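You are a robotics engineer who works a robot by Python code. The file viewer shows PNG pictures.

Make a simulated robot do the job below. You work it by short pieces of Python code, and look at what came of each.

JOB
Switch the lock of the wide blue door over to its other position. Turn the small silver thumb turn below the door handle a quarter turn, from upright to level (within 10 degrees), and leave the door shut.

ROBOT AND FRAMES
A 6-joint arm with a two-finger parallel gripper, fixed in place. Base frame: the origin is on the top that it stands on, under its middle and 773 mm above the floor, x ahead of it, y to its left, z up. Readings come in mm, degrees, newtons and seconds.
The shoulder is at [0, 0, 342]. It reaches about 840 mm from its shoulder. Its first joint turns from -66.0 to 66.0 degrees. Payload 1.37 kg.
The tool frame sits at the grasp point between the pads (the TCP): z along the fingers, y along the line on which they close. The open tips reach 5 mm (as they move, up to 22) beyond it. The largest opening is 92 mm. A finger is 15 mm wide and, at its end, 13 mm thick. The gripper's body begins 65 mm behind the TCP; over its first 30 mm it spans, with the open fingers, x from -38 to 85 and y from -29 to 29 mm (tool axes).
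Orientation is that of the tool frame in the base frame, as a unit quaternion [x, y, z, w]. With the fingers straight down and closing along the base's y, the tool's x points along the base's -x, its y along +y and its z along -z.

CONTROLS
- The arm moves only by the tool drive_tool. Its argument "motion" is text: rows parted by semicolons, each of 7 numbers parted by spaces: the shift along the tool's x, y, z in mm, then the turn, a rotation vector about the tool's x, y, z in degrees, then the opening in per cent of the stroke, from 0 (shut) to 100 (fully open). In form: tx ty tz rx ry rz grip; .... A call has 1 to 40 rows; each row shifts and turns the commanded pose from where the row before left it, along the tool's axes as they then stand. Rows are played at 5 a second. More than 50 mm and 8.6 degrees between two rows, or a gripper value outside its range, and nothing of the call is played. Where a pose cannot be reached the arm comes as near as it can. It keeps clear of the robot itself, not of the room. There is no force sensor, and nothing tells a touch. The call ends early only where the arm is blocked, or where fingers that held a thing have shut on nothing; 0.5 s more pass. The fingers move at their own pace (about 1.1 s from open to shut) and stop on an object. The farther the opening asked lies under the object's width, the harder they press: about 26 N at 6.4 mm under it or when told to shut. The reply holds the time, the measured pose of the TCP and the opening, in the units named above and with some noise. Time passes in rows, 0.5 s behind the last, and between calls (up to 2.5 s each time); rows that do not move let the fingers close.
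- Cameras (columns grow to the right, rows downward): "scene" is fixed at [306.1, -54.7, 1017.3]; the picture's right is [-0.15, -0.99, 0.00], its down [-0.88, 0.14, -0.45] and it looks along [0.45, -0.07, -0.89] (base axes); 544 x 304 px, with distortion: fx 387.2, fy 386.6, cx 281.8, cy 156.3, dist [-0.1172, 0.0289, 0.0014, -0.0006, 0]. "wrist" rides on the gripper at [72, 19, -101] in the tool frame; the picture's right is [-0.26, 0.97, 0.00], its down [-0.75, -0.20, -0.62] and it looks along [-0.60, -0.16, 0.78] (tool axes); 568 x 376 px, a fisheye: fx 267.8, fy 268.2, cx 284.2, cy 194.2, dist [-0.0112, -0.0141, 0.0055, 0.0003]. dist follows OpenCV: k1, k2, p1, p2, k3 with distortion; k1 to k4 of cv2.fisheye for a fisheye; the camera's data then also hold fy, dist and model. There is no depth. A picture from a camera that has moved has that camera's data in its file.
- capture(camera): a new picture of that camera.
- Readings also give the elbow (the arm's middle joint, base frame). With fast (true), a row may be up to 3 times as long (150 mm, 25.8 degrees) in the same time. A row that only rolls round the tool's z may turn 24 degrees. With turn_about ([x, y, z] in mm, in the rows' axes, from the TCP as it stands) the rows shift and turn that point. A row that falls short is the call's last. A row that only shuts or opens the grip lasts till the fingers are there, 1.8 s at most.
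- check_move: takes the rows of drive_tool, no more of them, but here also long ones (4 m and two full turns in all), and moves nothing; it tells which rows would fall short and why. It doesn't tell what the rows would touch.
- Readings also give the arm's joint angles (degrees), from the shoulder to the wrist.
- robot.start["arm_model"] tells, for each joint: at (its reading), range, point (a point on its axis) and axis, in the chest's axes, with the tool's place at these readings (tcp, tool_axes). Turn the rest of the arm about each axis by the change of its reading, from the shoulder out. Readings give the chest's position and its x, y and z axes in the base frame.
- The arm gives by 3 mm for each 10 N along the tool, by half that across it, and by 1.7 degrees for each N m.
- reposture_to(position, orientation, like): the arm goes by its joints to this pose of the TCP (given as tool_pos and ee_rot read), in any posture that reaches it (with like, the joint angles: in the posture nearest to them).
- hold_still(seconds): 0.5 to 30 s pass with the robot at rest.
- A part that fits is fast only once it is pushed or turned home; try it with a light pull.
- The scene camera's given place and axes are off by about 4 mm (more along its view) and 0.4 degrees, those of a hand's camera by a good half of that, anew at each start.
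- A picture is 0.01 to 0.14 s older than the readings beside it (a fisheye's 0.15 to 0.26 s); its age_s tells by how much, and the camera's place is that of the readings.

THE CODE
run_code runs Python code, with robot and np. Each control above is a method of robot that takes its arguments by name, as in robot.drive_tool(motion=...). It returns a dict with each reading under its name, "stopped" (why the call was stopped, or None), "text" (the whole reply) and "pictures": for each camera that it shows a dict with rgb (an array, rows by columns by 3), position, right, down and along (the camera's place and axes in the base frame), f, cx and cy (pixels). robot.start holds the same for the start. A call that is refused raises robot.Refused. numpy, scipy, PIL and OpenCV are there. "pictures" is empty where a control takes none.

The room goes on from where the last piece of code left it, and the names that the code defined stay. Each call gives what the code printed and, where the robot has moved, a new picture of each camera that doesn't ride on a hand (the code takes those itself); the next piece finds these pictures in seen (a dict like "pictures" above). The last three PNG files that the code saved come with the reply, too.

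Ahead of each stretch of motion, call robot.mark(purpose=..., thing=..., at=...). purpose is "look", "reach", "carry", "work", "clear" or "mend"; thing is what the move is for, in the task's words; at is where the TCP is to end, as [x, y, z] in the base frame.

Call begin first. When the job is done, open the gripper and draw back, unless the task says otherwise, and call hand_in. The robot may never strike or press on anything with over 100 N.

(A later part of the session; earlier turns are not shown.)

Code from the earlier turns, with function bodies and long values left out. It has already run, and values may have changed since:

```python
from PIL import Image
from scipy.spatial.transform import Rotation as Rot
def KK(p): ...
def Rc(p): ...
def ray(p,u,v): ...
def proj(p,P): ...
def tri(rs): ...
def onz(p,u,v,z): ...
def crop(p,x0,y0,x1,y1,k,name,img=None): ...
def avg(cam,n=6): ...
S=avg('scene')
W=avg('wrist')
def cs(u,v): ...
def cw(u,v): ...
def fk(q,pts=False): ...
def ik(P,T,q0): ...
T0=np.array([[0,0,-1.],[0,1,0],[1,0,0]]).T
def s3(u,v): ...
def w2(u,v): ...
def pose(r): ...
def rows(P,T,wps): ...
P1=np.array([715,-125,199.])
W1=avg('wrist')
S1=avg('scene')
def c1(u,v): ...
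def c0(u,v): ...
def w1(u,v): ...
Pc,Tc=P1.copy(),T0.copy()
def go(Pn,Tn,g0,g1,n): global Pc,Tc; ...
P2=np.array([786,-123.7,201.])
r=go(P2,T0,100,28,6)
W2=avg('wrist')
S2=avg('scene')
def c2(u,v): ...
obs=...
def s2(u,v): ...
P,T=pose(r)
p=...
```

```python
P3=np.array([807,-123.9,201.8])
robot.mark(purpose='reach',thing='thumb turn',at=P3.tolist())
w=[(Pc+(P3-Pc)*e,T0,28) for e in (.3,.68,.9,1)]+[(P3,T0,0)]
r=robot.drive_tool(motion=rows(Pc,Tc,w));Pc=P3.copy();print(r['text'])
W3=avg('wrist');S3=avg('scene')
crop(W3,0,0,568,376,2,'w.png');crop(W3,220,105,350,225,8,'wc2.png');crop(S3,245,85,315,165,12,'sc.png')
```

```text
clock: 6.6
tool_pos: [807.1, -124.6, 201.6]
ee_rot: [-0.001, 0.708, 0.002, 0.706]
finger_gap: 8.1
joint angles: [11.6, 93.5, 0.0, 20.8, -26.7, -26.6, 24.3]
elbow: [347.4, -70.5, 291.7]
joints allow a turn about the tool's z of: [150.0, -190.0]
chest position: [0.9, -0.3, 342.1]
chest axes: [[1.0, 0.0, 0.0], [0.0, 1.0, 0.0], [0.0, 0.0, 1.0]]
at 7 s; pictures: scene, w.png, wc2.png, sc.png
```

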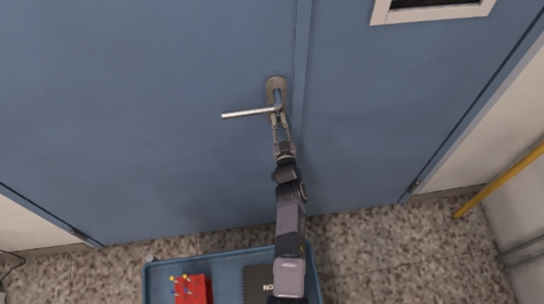

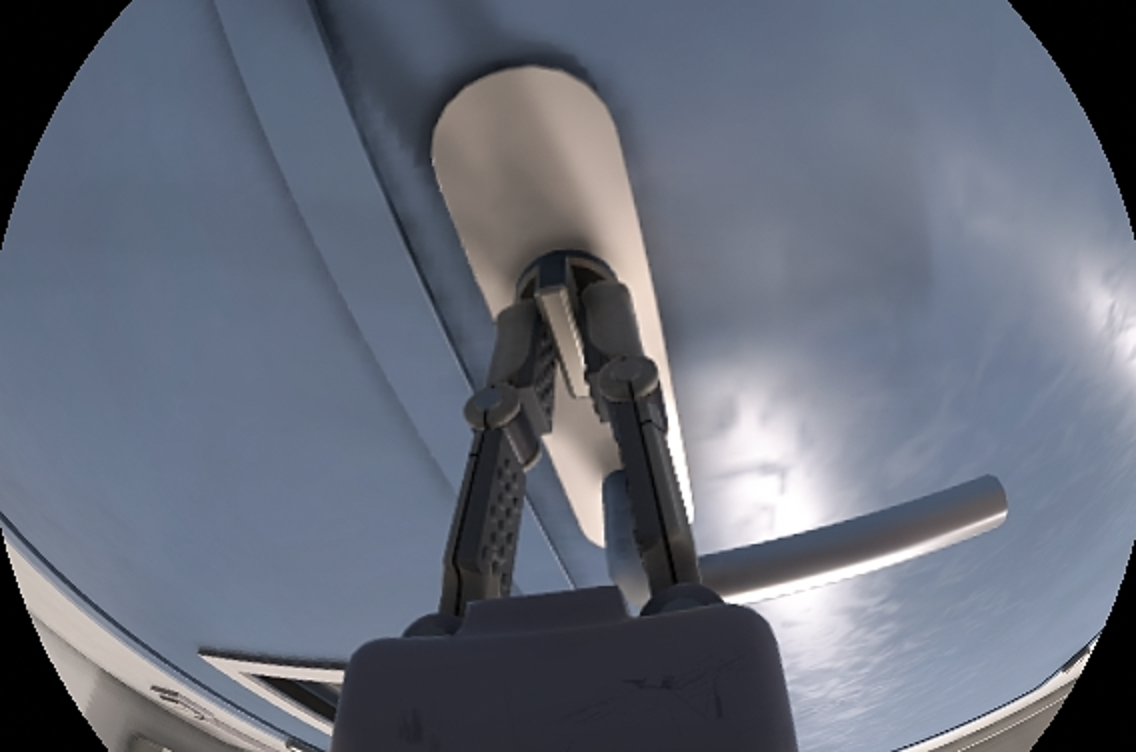

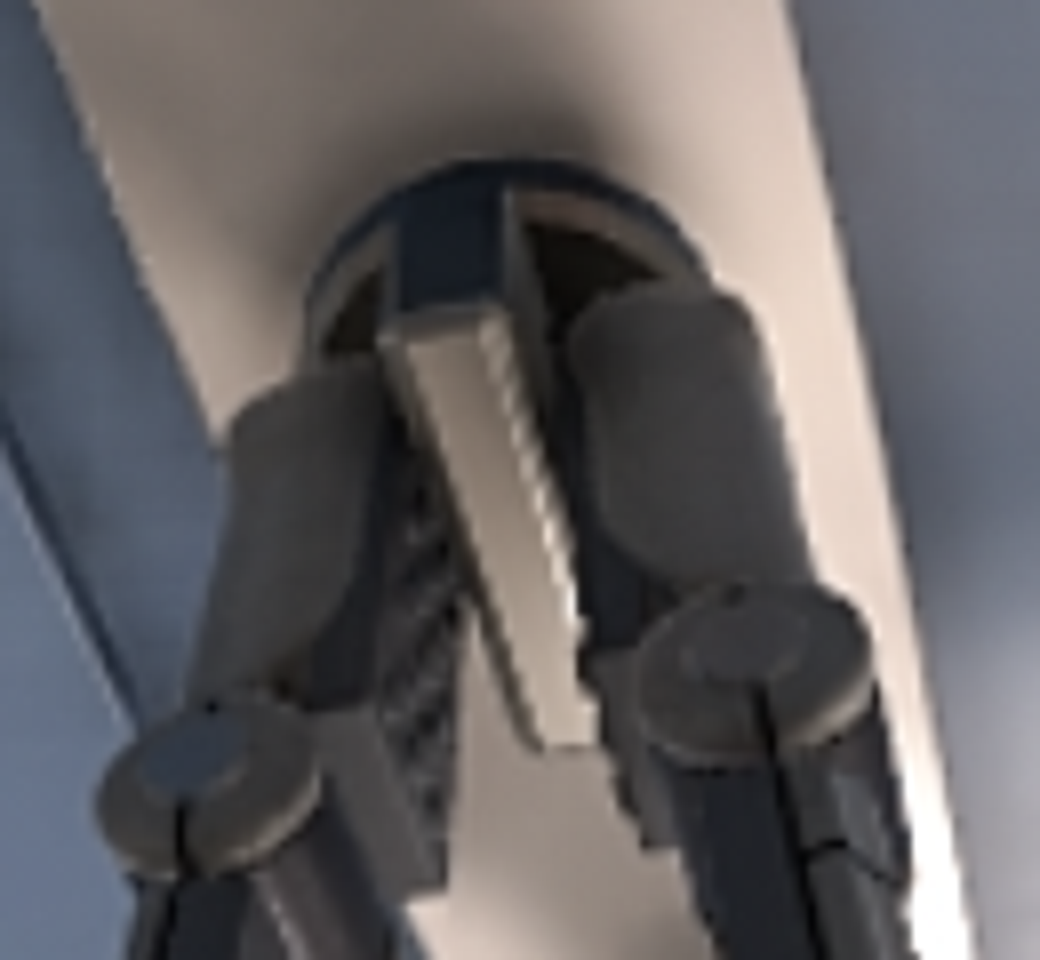

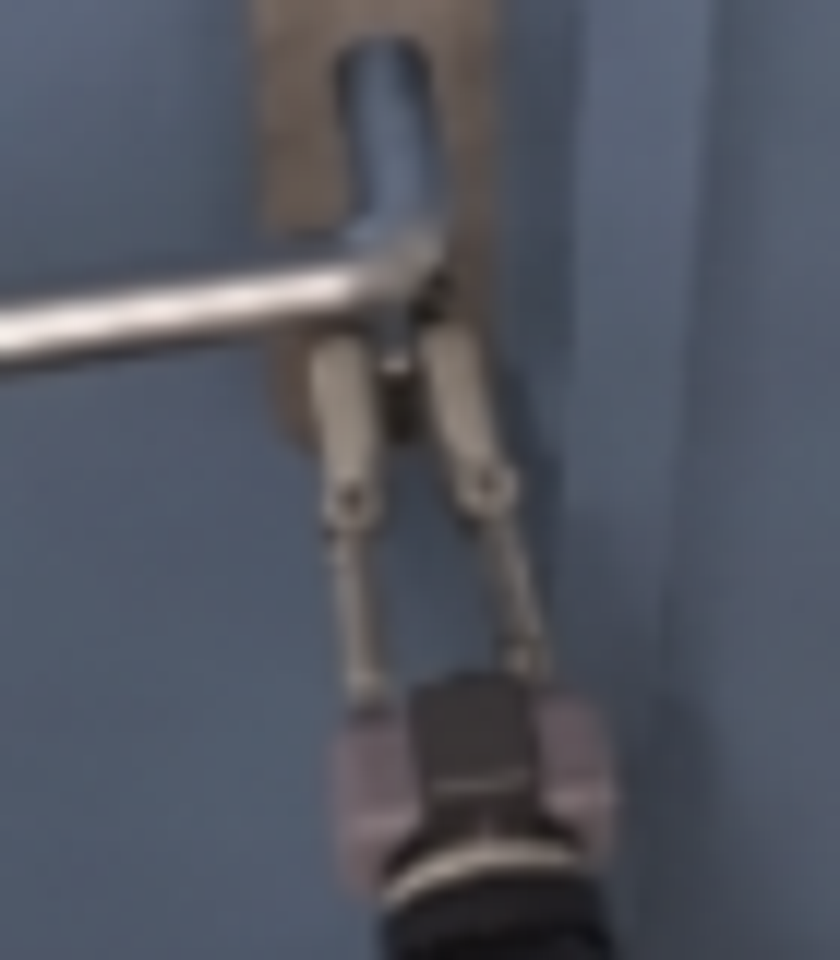

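```python
robot.mark(purpose='work',thing='thumb turn',at=P3.tolist())
def roll(steps,g=0):
    global Tc
    r=robot.drive_tool(motion='; '.join('0 0 0 0 0 %.2f %d'%(a,g) for a in steps))
    Tc=Tc@Rot.from_rotvec([0,0,np.radians(sum(steps))]).as_matrix();print(r['text'])
    print('measured turn',np.degrees(Rot.from_matrix(T0.T@pose(r)[1]).as_rotvec()));return r
r=roll([3,4,4])
W4=avg('wrist');S4=avg('scene')
crop(W4,0,0,568,376,2,'w.png');crop(W4,220,105,350,225,8,'wc2.png');crop(S4,245,85,315,165,12,'sc.png')
```

```text
clock: 7.7
tool_pos: [807.1, -124.5, 201.6]
ee_rot: [0.067, 0.705, 0.067, 0.703]
finger_gap: 8.1
joint angles: [11.5, 93.4, 0.0, 21.0, -26.2, -26.7, 34.7]
elbow: [347.4, -70.5, 291.7]
joints allow a turn about the tool's z of: [130.0, -220.0]
chest position: [0.9, -0.3, 342.1]
chest axes: [[1.0, 0.0, 0.0], [0.0, 1.0, 0.0], [0.0, 0.0, 1.0]]
measured turn [ 0.    0.16 10.87]
at 8 s; pictures: scene, w.png, wc2.png, sc.png
```

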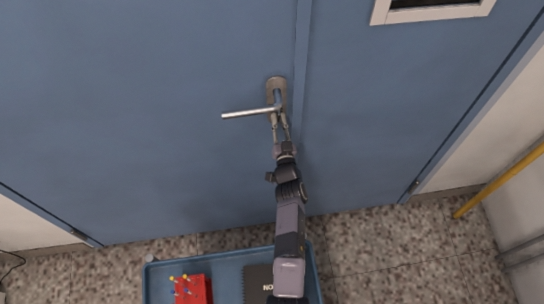

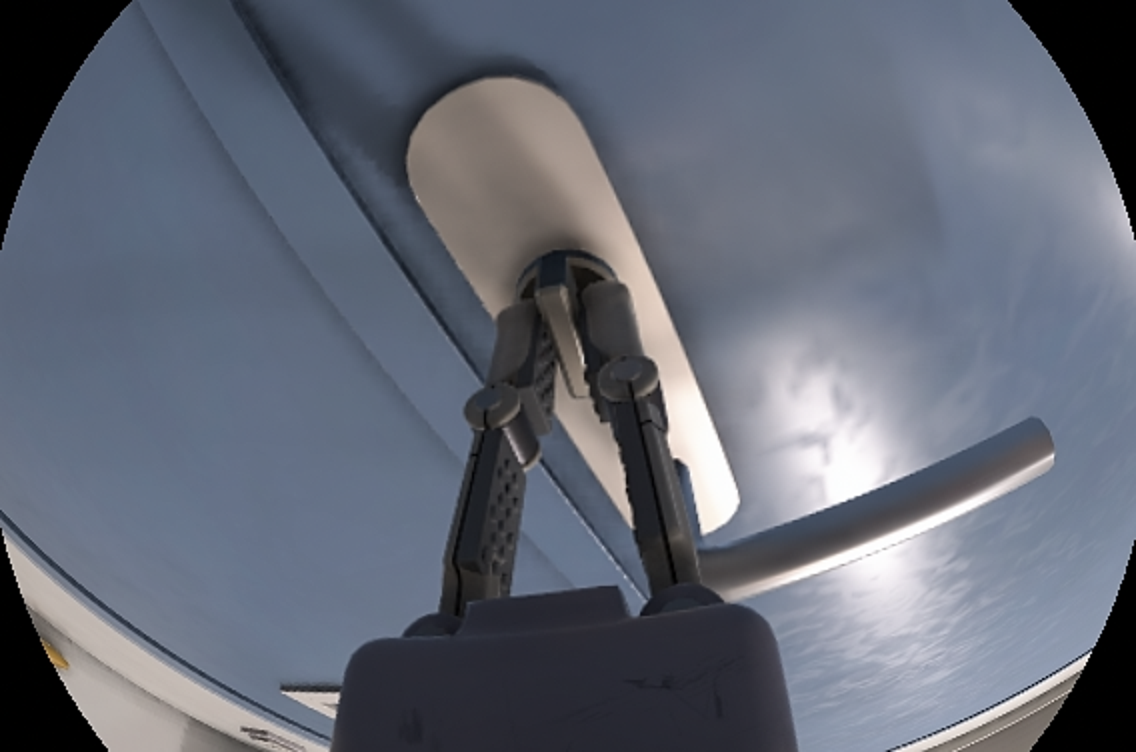

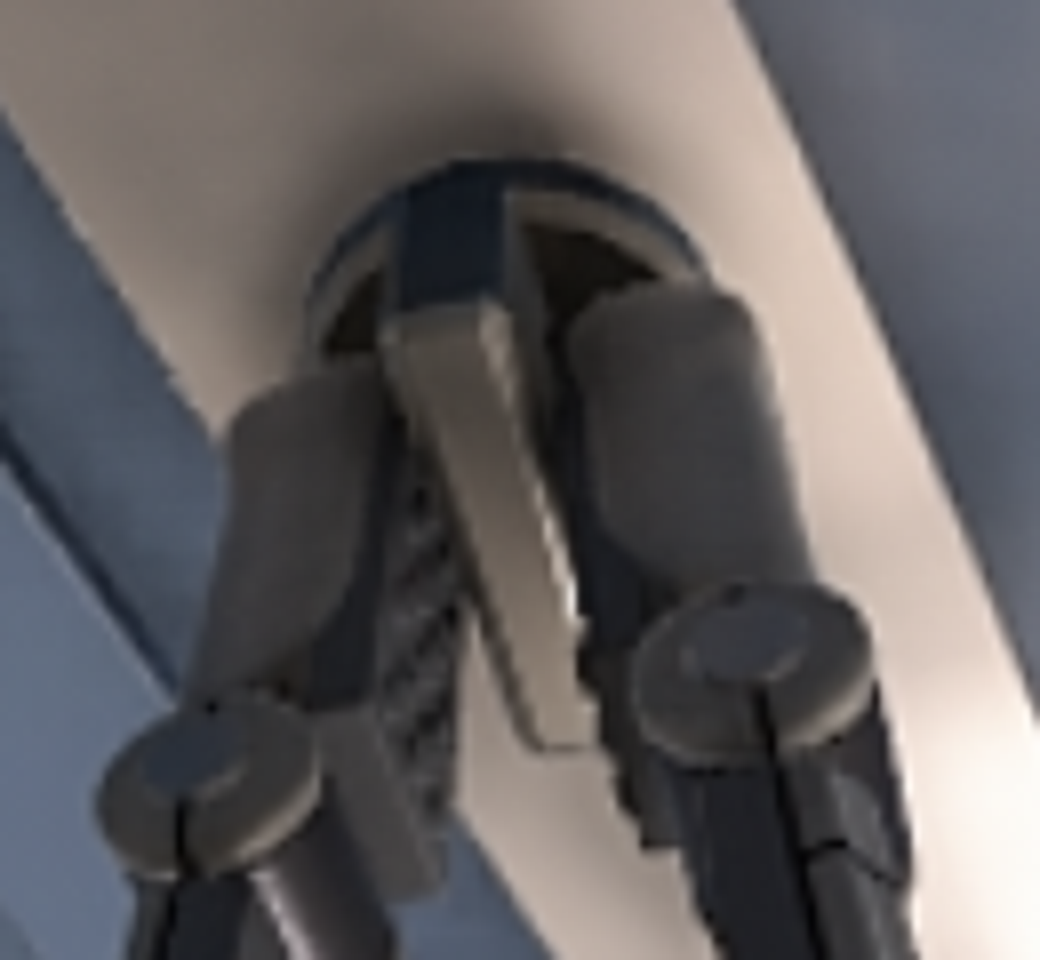

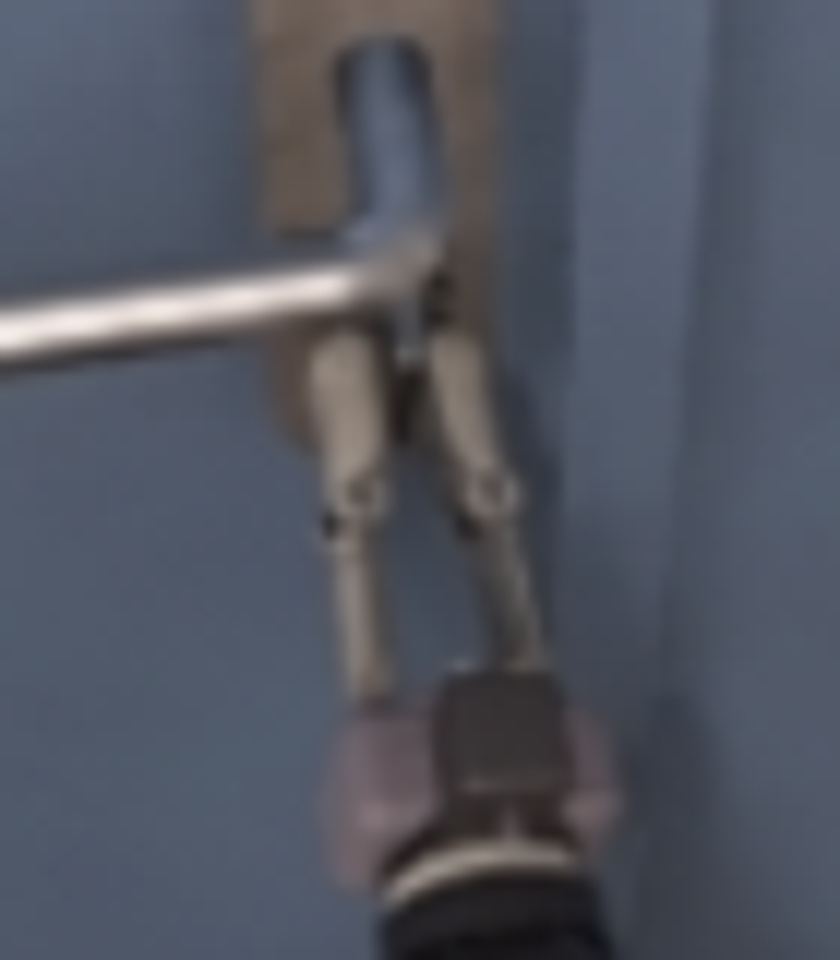

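```python
robot.mark(purpose='work',thing='thumb turn',at=P3.tolist())
r=roll([6,10,12,12,12,11,8,5,3])
W5=avg('wrist');S5=avg('scene')
crop(W5,0,0,568,376,2,'w.png');crop(W5,220,105,350,225,8,'wc2.png');crop(S5,245,85,315,165,12,'sc.png')
```

```text
clock: 9.8
tool_pos: [807.1, -124.1, 202.0]
ee_rot: [0.498, 0.5, 0.499, 0.502]
finger_gap: 8.1
joint angles: [11.4, 93.3, 0.0, 21.2, -25.7, -26.9, 113.0]
elbow: [350.1, -70.2, 293.2]
joints allow a turn about the tool's z of: [60.0, -280.0]
chest position: [0.9, -0.3, 342.1]
chest axes: [[1.0, 0.0, 0.0], [0.0, 1.0, 0.0], [0.0, 0.0, 1.0]]
measured turn [-0.09 -0.18 89.71]
at 10 s; pictures: scene, w.png, wc2.png, sc.png
```

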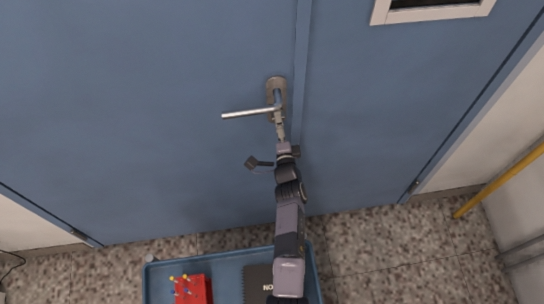

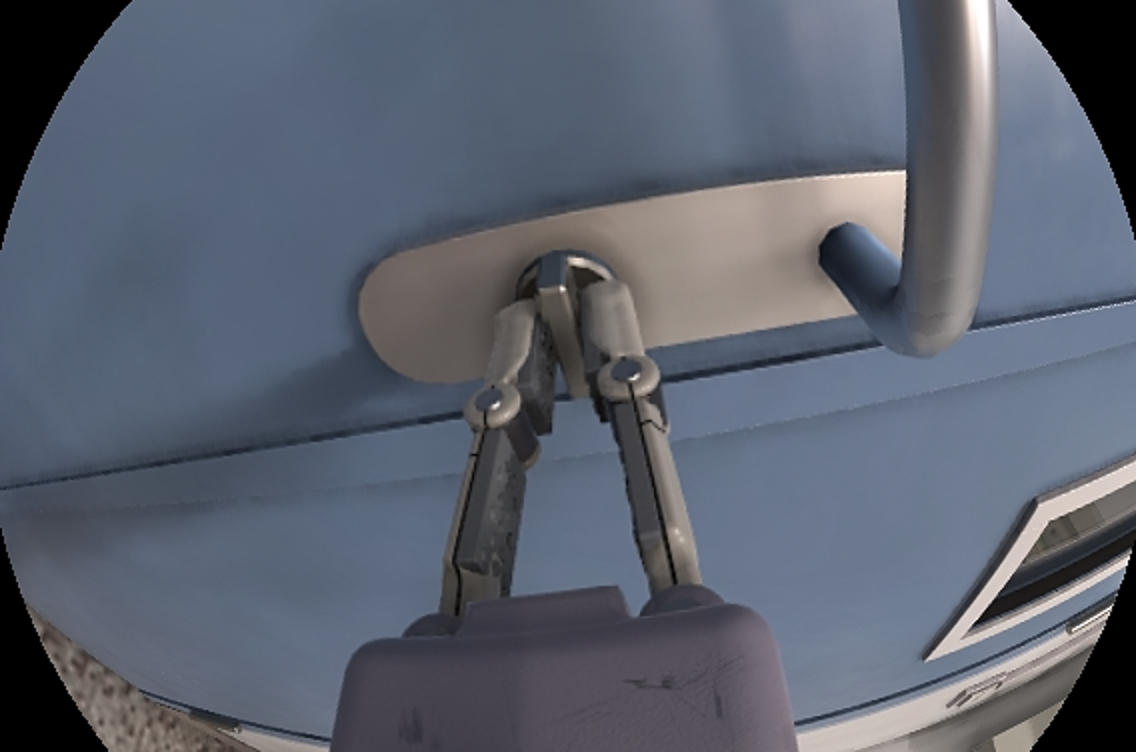

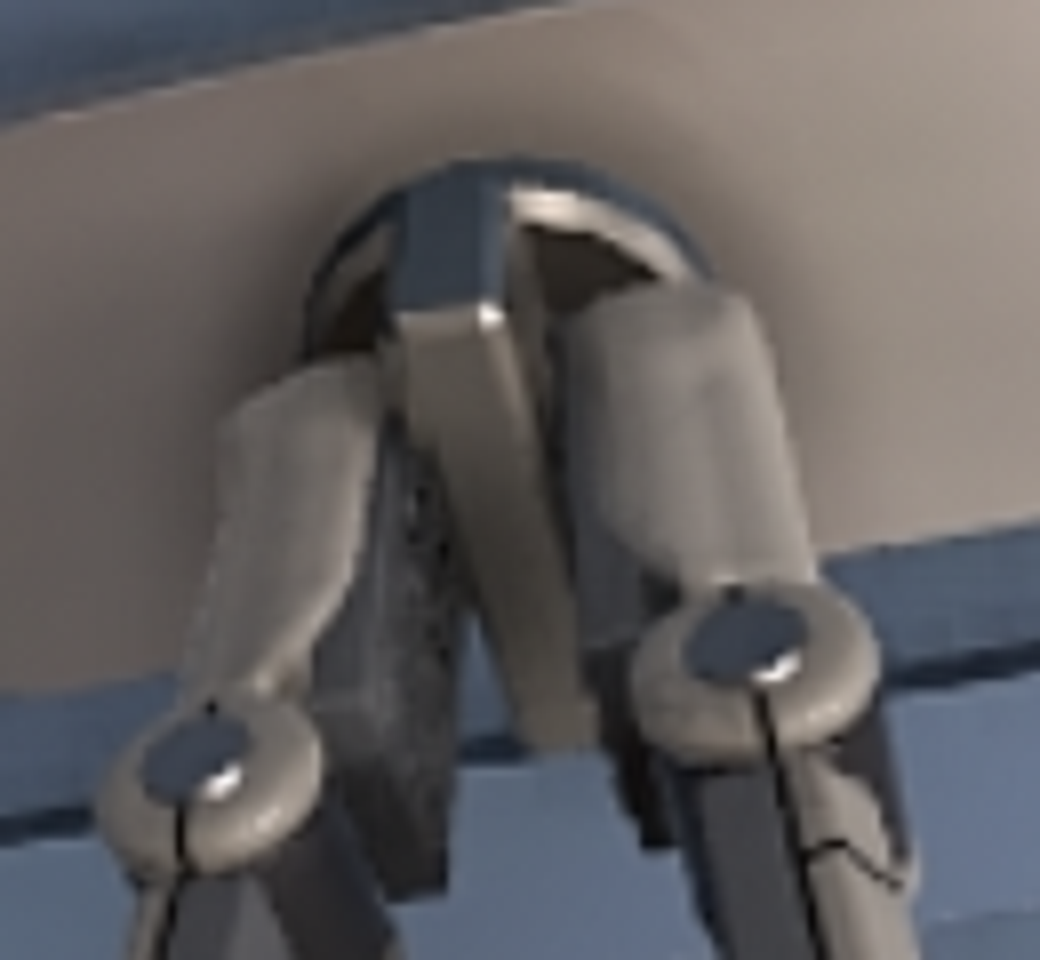

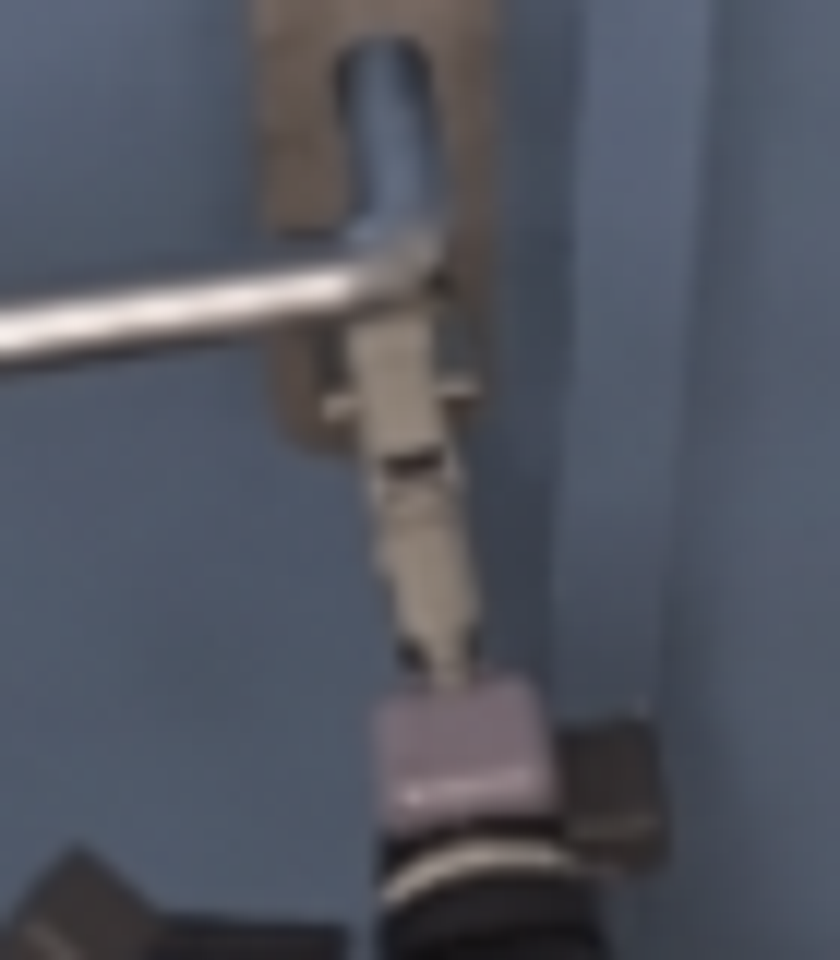

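```python
P4=P3+np.array([-115,0,0.])
robot.mark(purpose='clear',thing='thumb turn',at=P4.tolist())
w=[(P3,Tc,35)]+[(P3+np.array([-d,0,0.]),Tc,g) for d,g in [(4,35),(14,35),(32,40),(56,55),(80,72),(100,88),(111,100),(115,100)]]
r=robot.drive_tool(motion=rows(Pc,Tc,w));Pc=P4.copy();print(r['text'])
W6=avg('wrist');S6=avg('scene')
crop(W6,0,0,568,376,2,'w.png');crop(W6,250,62,320,132,14,'wc2.png');crop(S6,210,60,320,140,10,'sc.png')
```

```text
clock: 12.3
tool_pos: [692.2, -124.6, 202.0]
ee_rot: [0.502, 0.498, 0.499, 0.501]
finger_gap: 91.6
joint angles: [14.0, 70.6, 0.0, 80.0, -15.7, -61.5, 97.8]
elbow: [336.7, -85.2, 434.6]
joints allow a turn about the tool's z of: [70.0, -270.0]
chest position: [0.9, -0.3, 342.1]
chest axes: [[1.0, 0.0, 0.0], [0.0, 1.0, 0.0], [0.0, 0.0, 1.0]]
at 12 s; pictures: scene, w.png, wc2.png, sc.png
```

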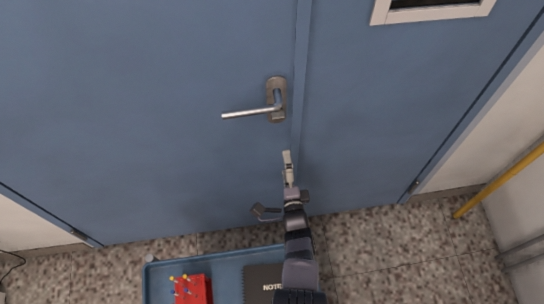

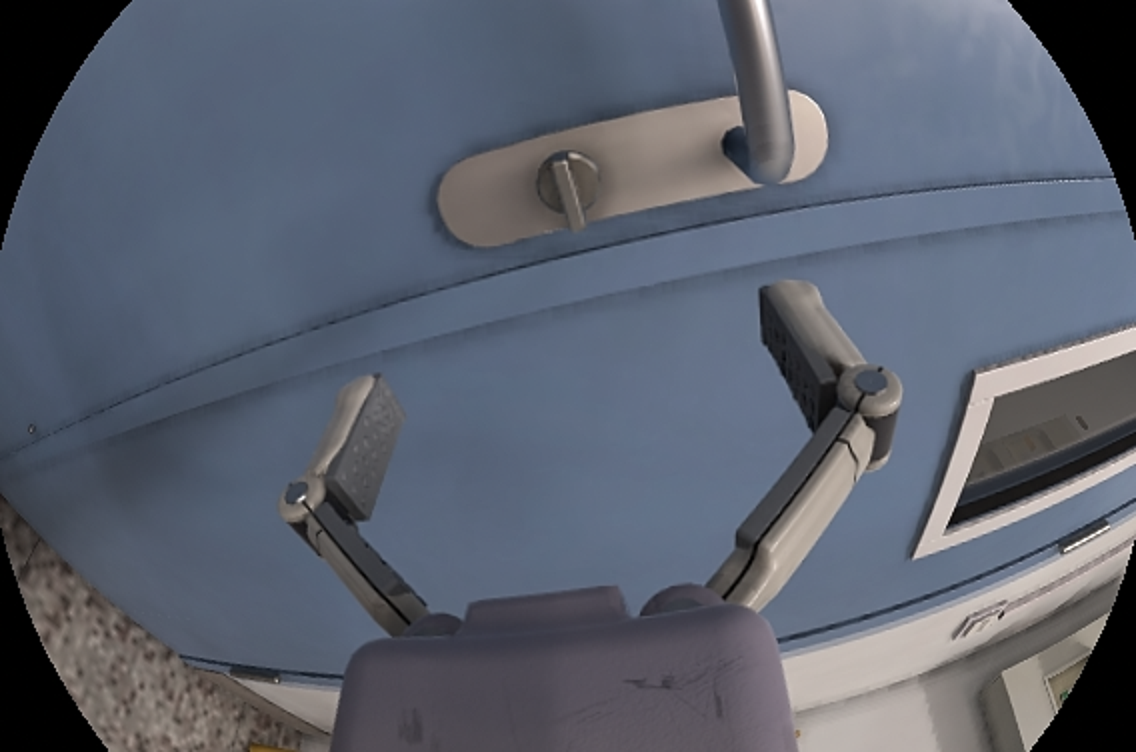

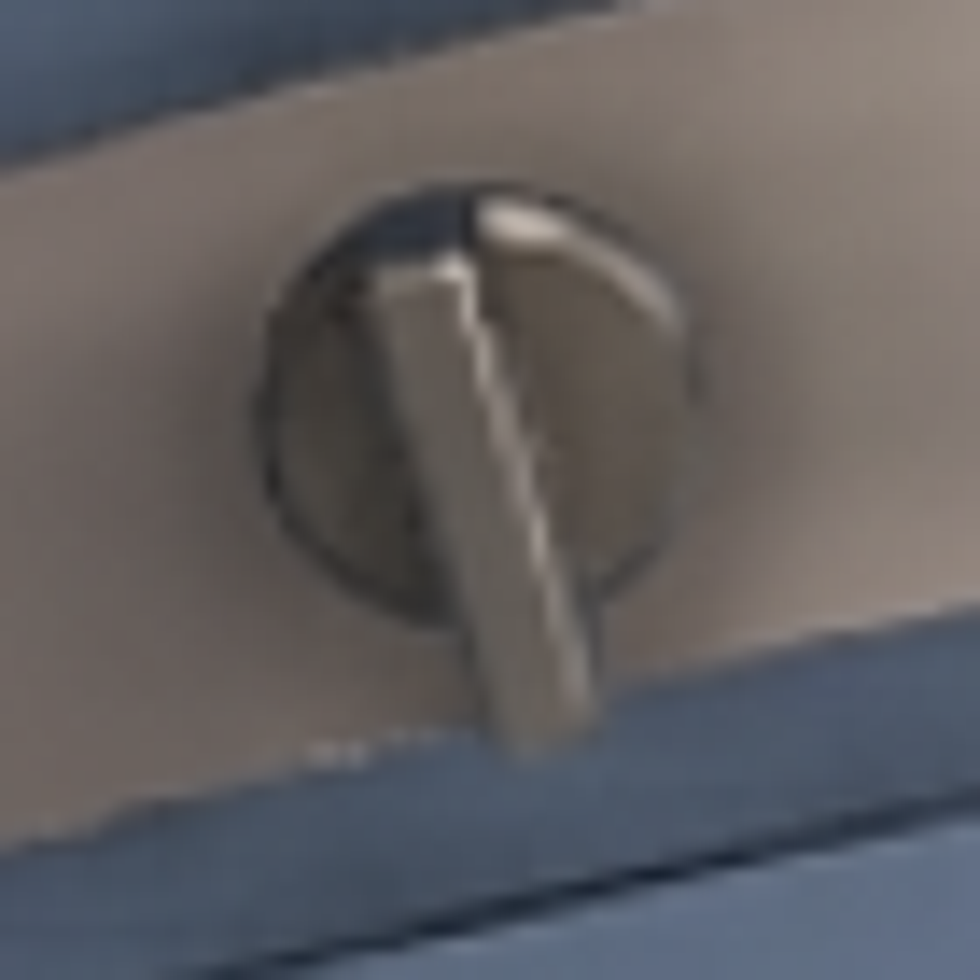

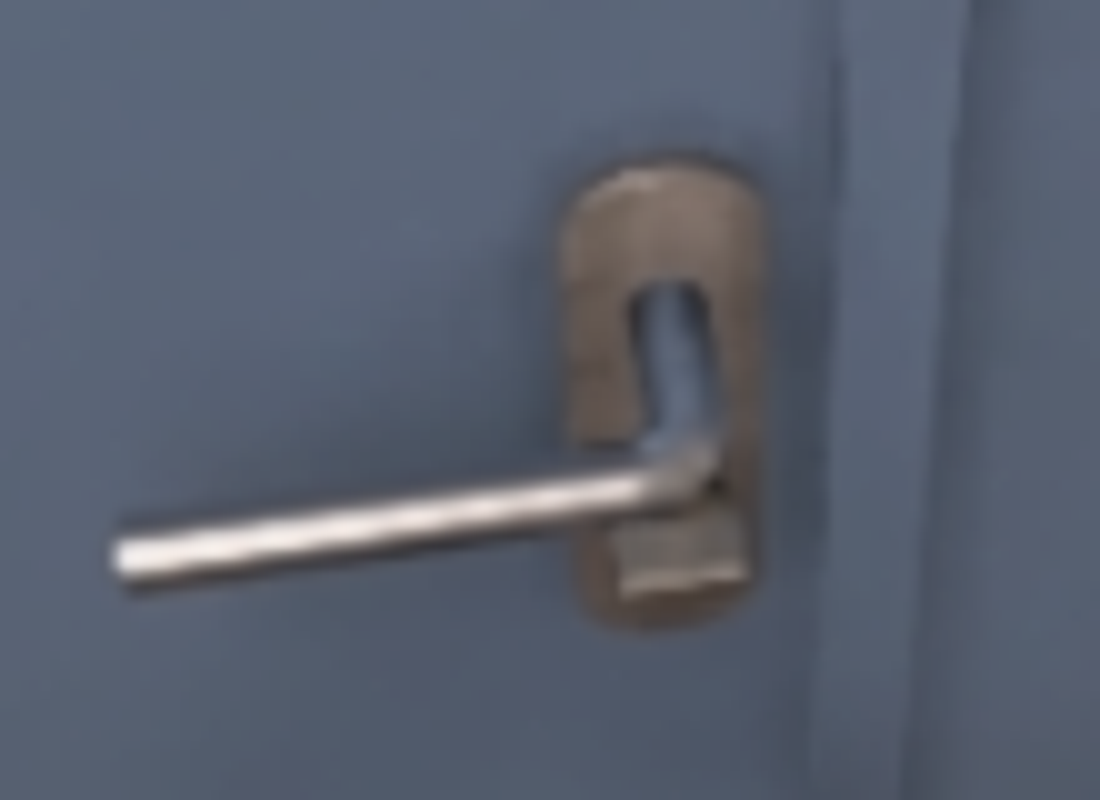

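```python
def onx(o,d,x=818): return o+d*(x-o[0])/d[0]
a,b=[onx(*ray(W6,250+u/14-.5,62+v/14-.5)) for u,v in [(420,275),(548,742)]]
print(a,b,'off level',np.degrees(np.arctan2(a[2]-b[2],a[1]-b[1])))
d=np.abs(S6['rgb'].astype(float)-S['rgb']);Image.fromarray(np.clip(d*5,0,255).astype(np.uint8)).resize((1088,608)).save('d.png')
```

```text
[ 818.   -109.79  203.3 ] [ 818.   -142.36  202.72] off level 1.0364221080262075
at 12 s; pictures: d.png
```

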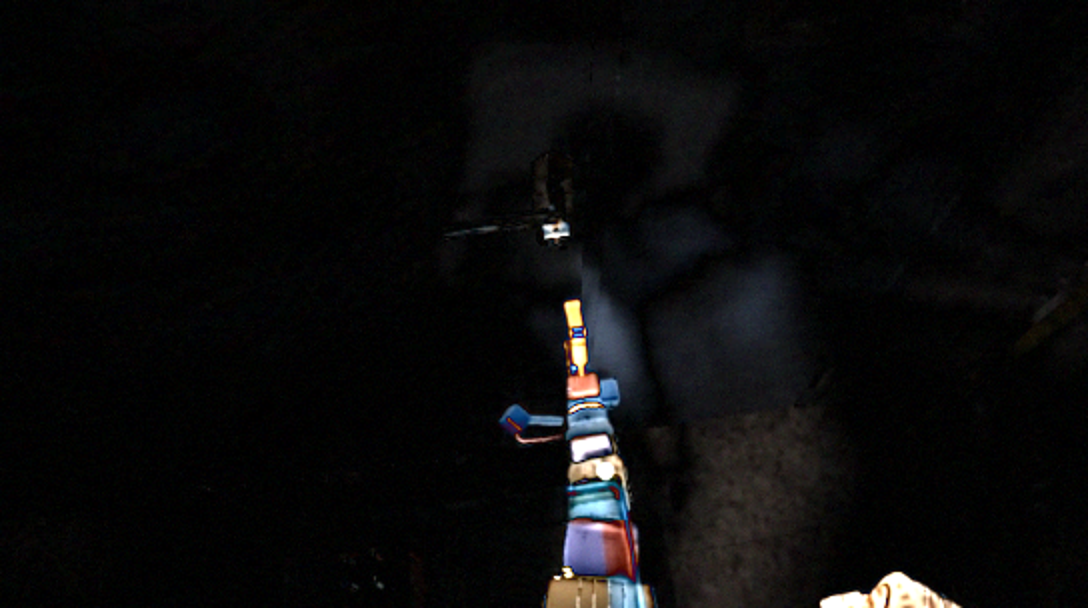

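Request:
hand_in()

```text
Handed in.
```

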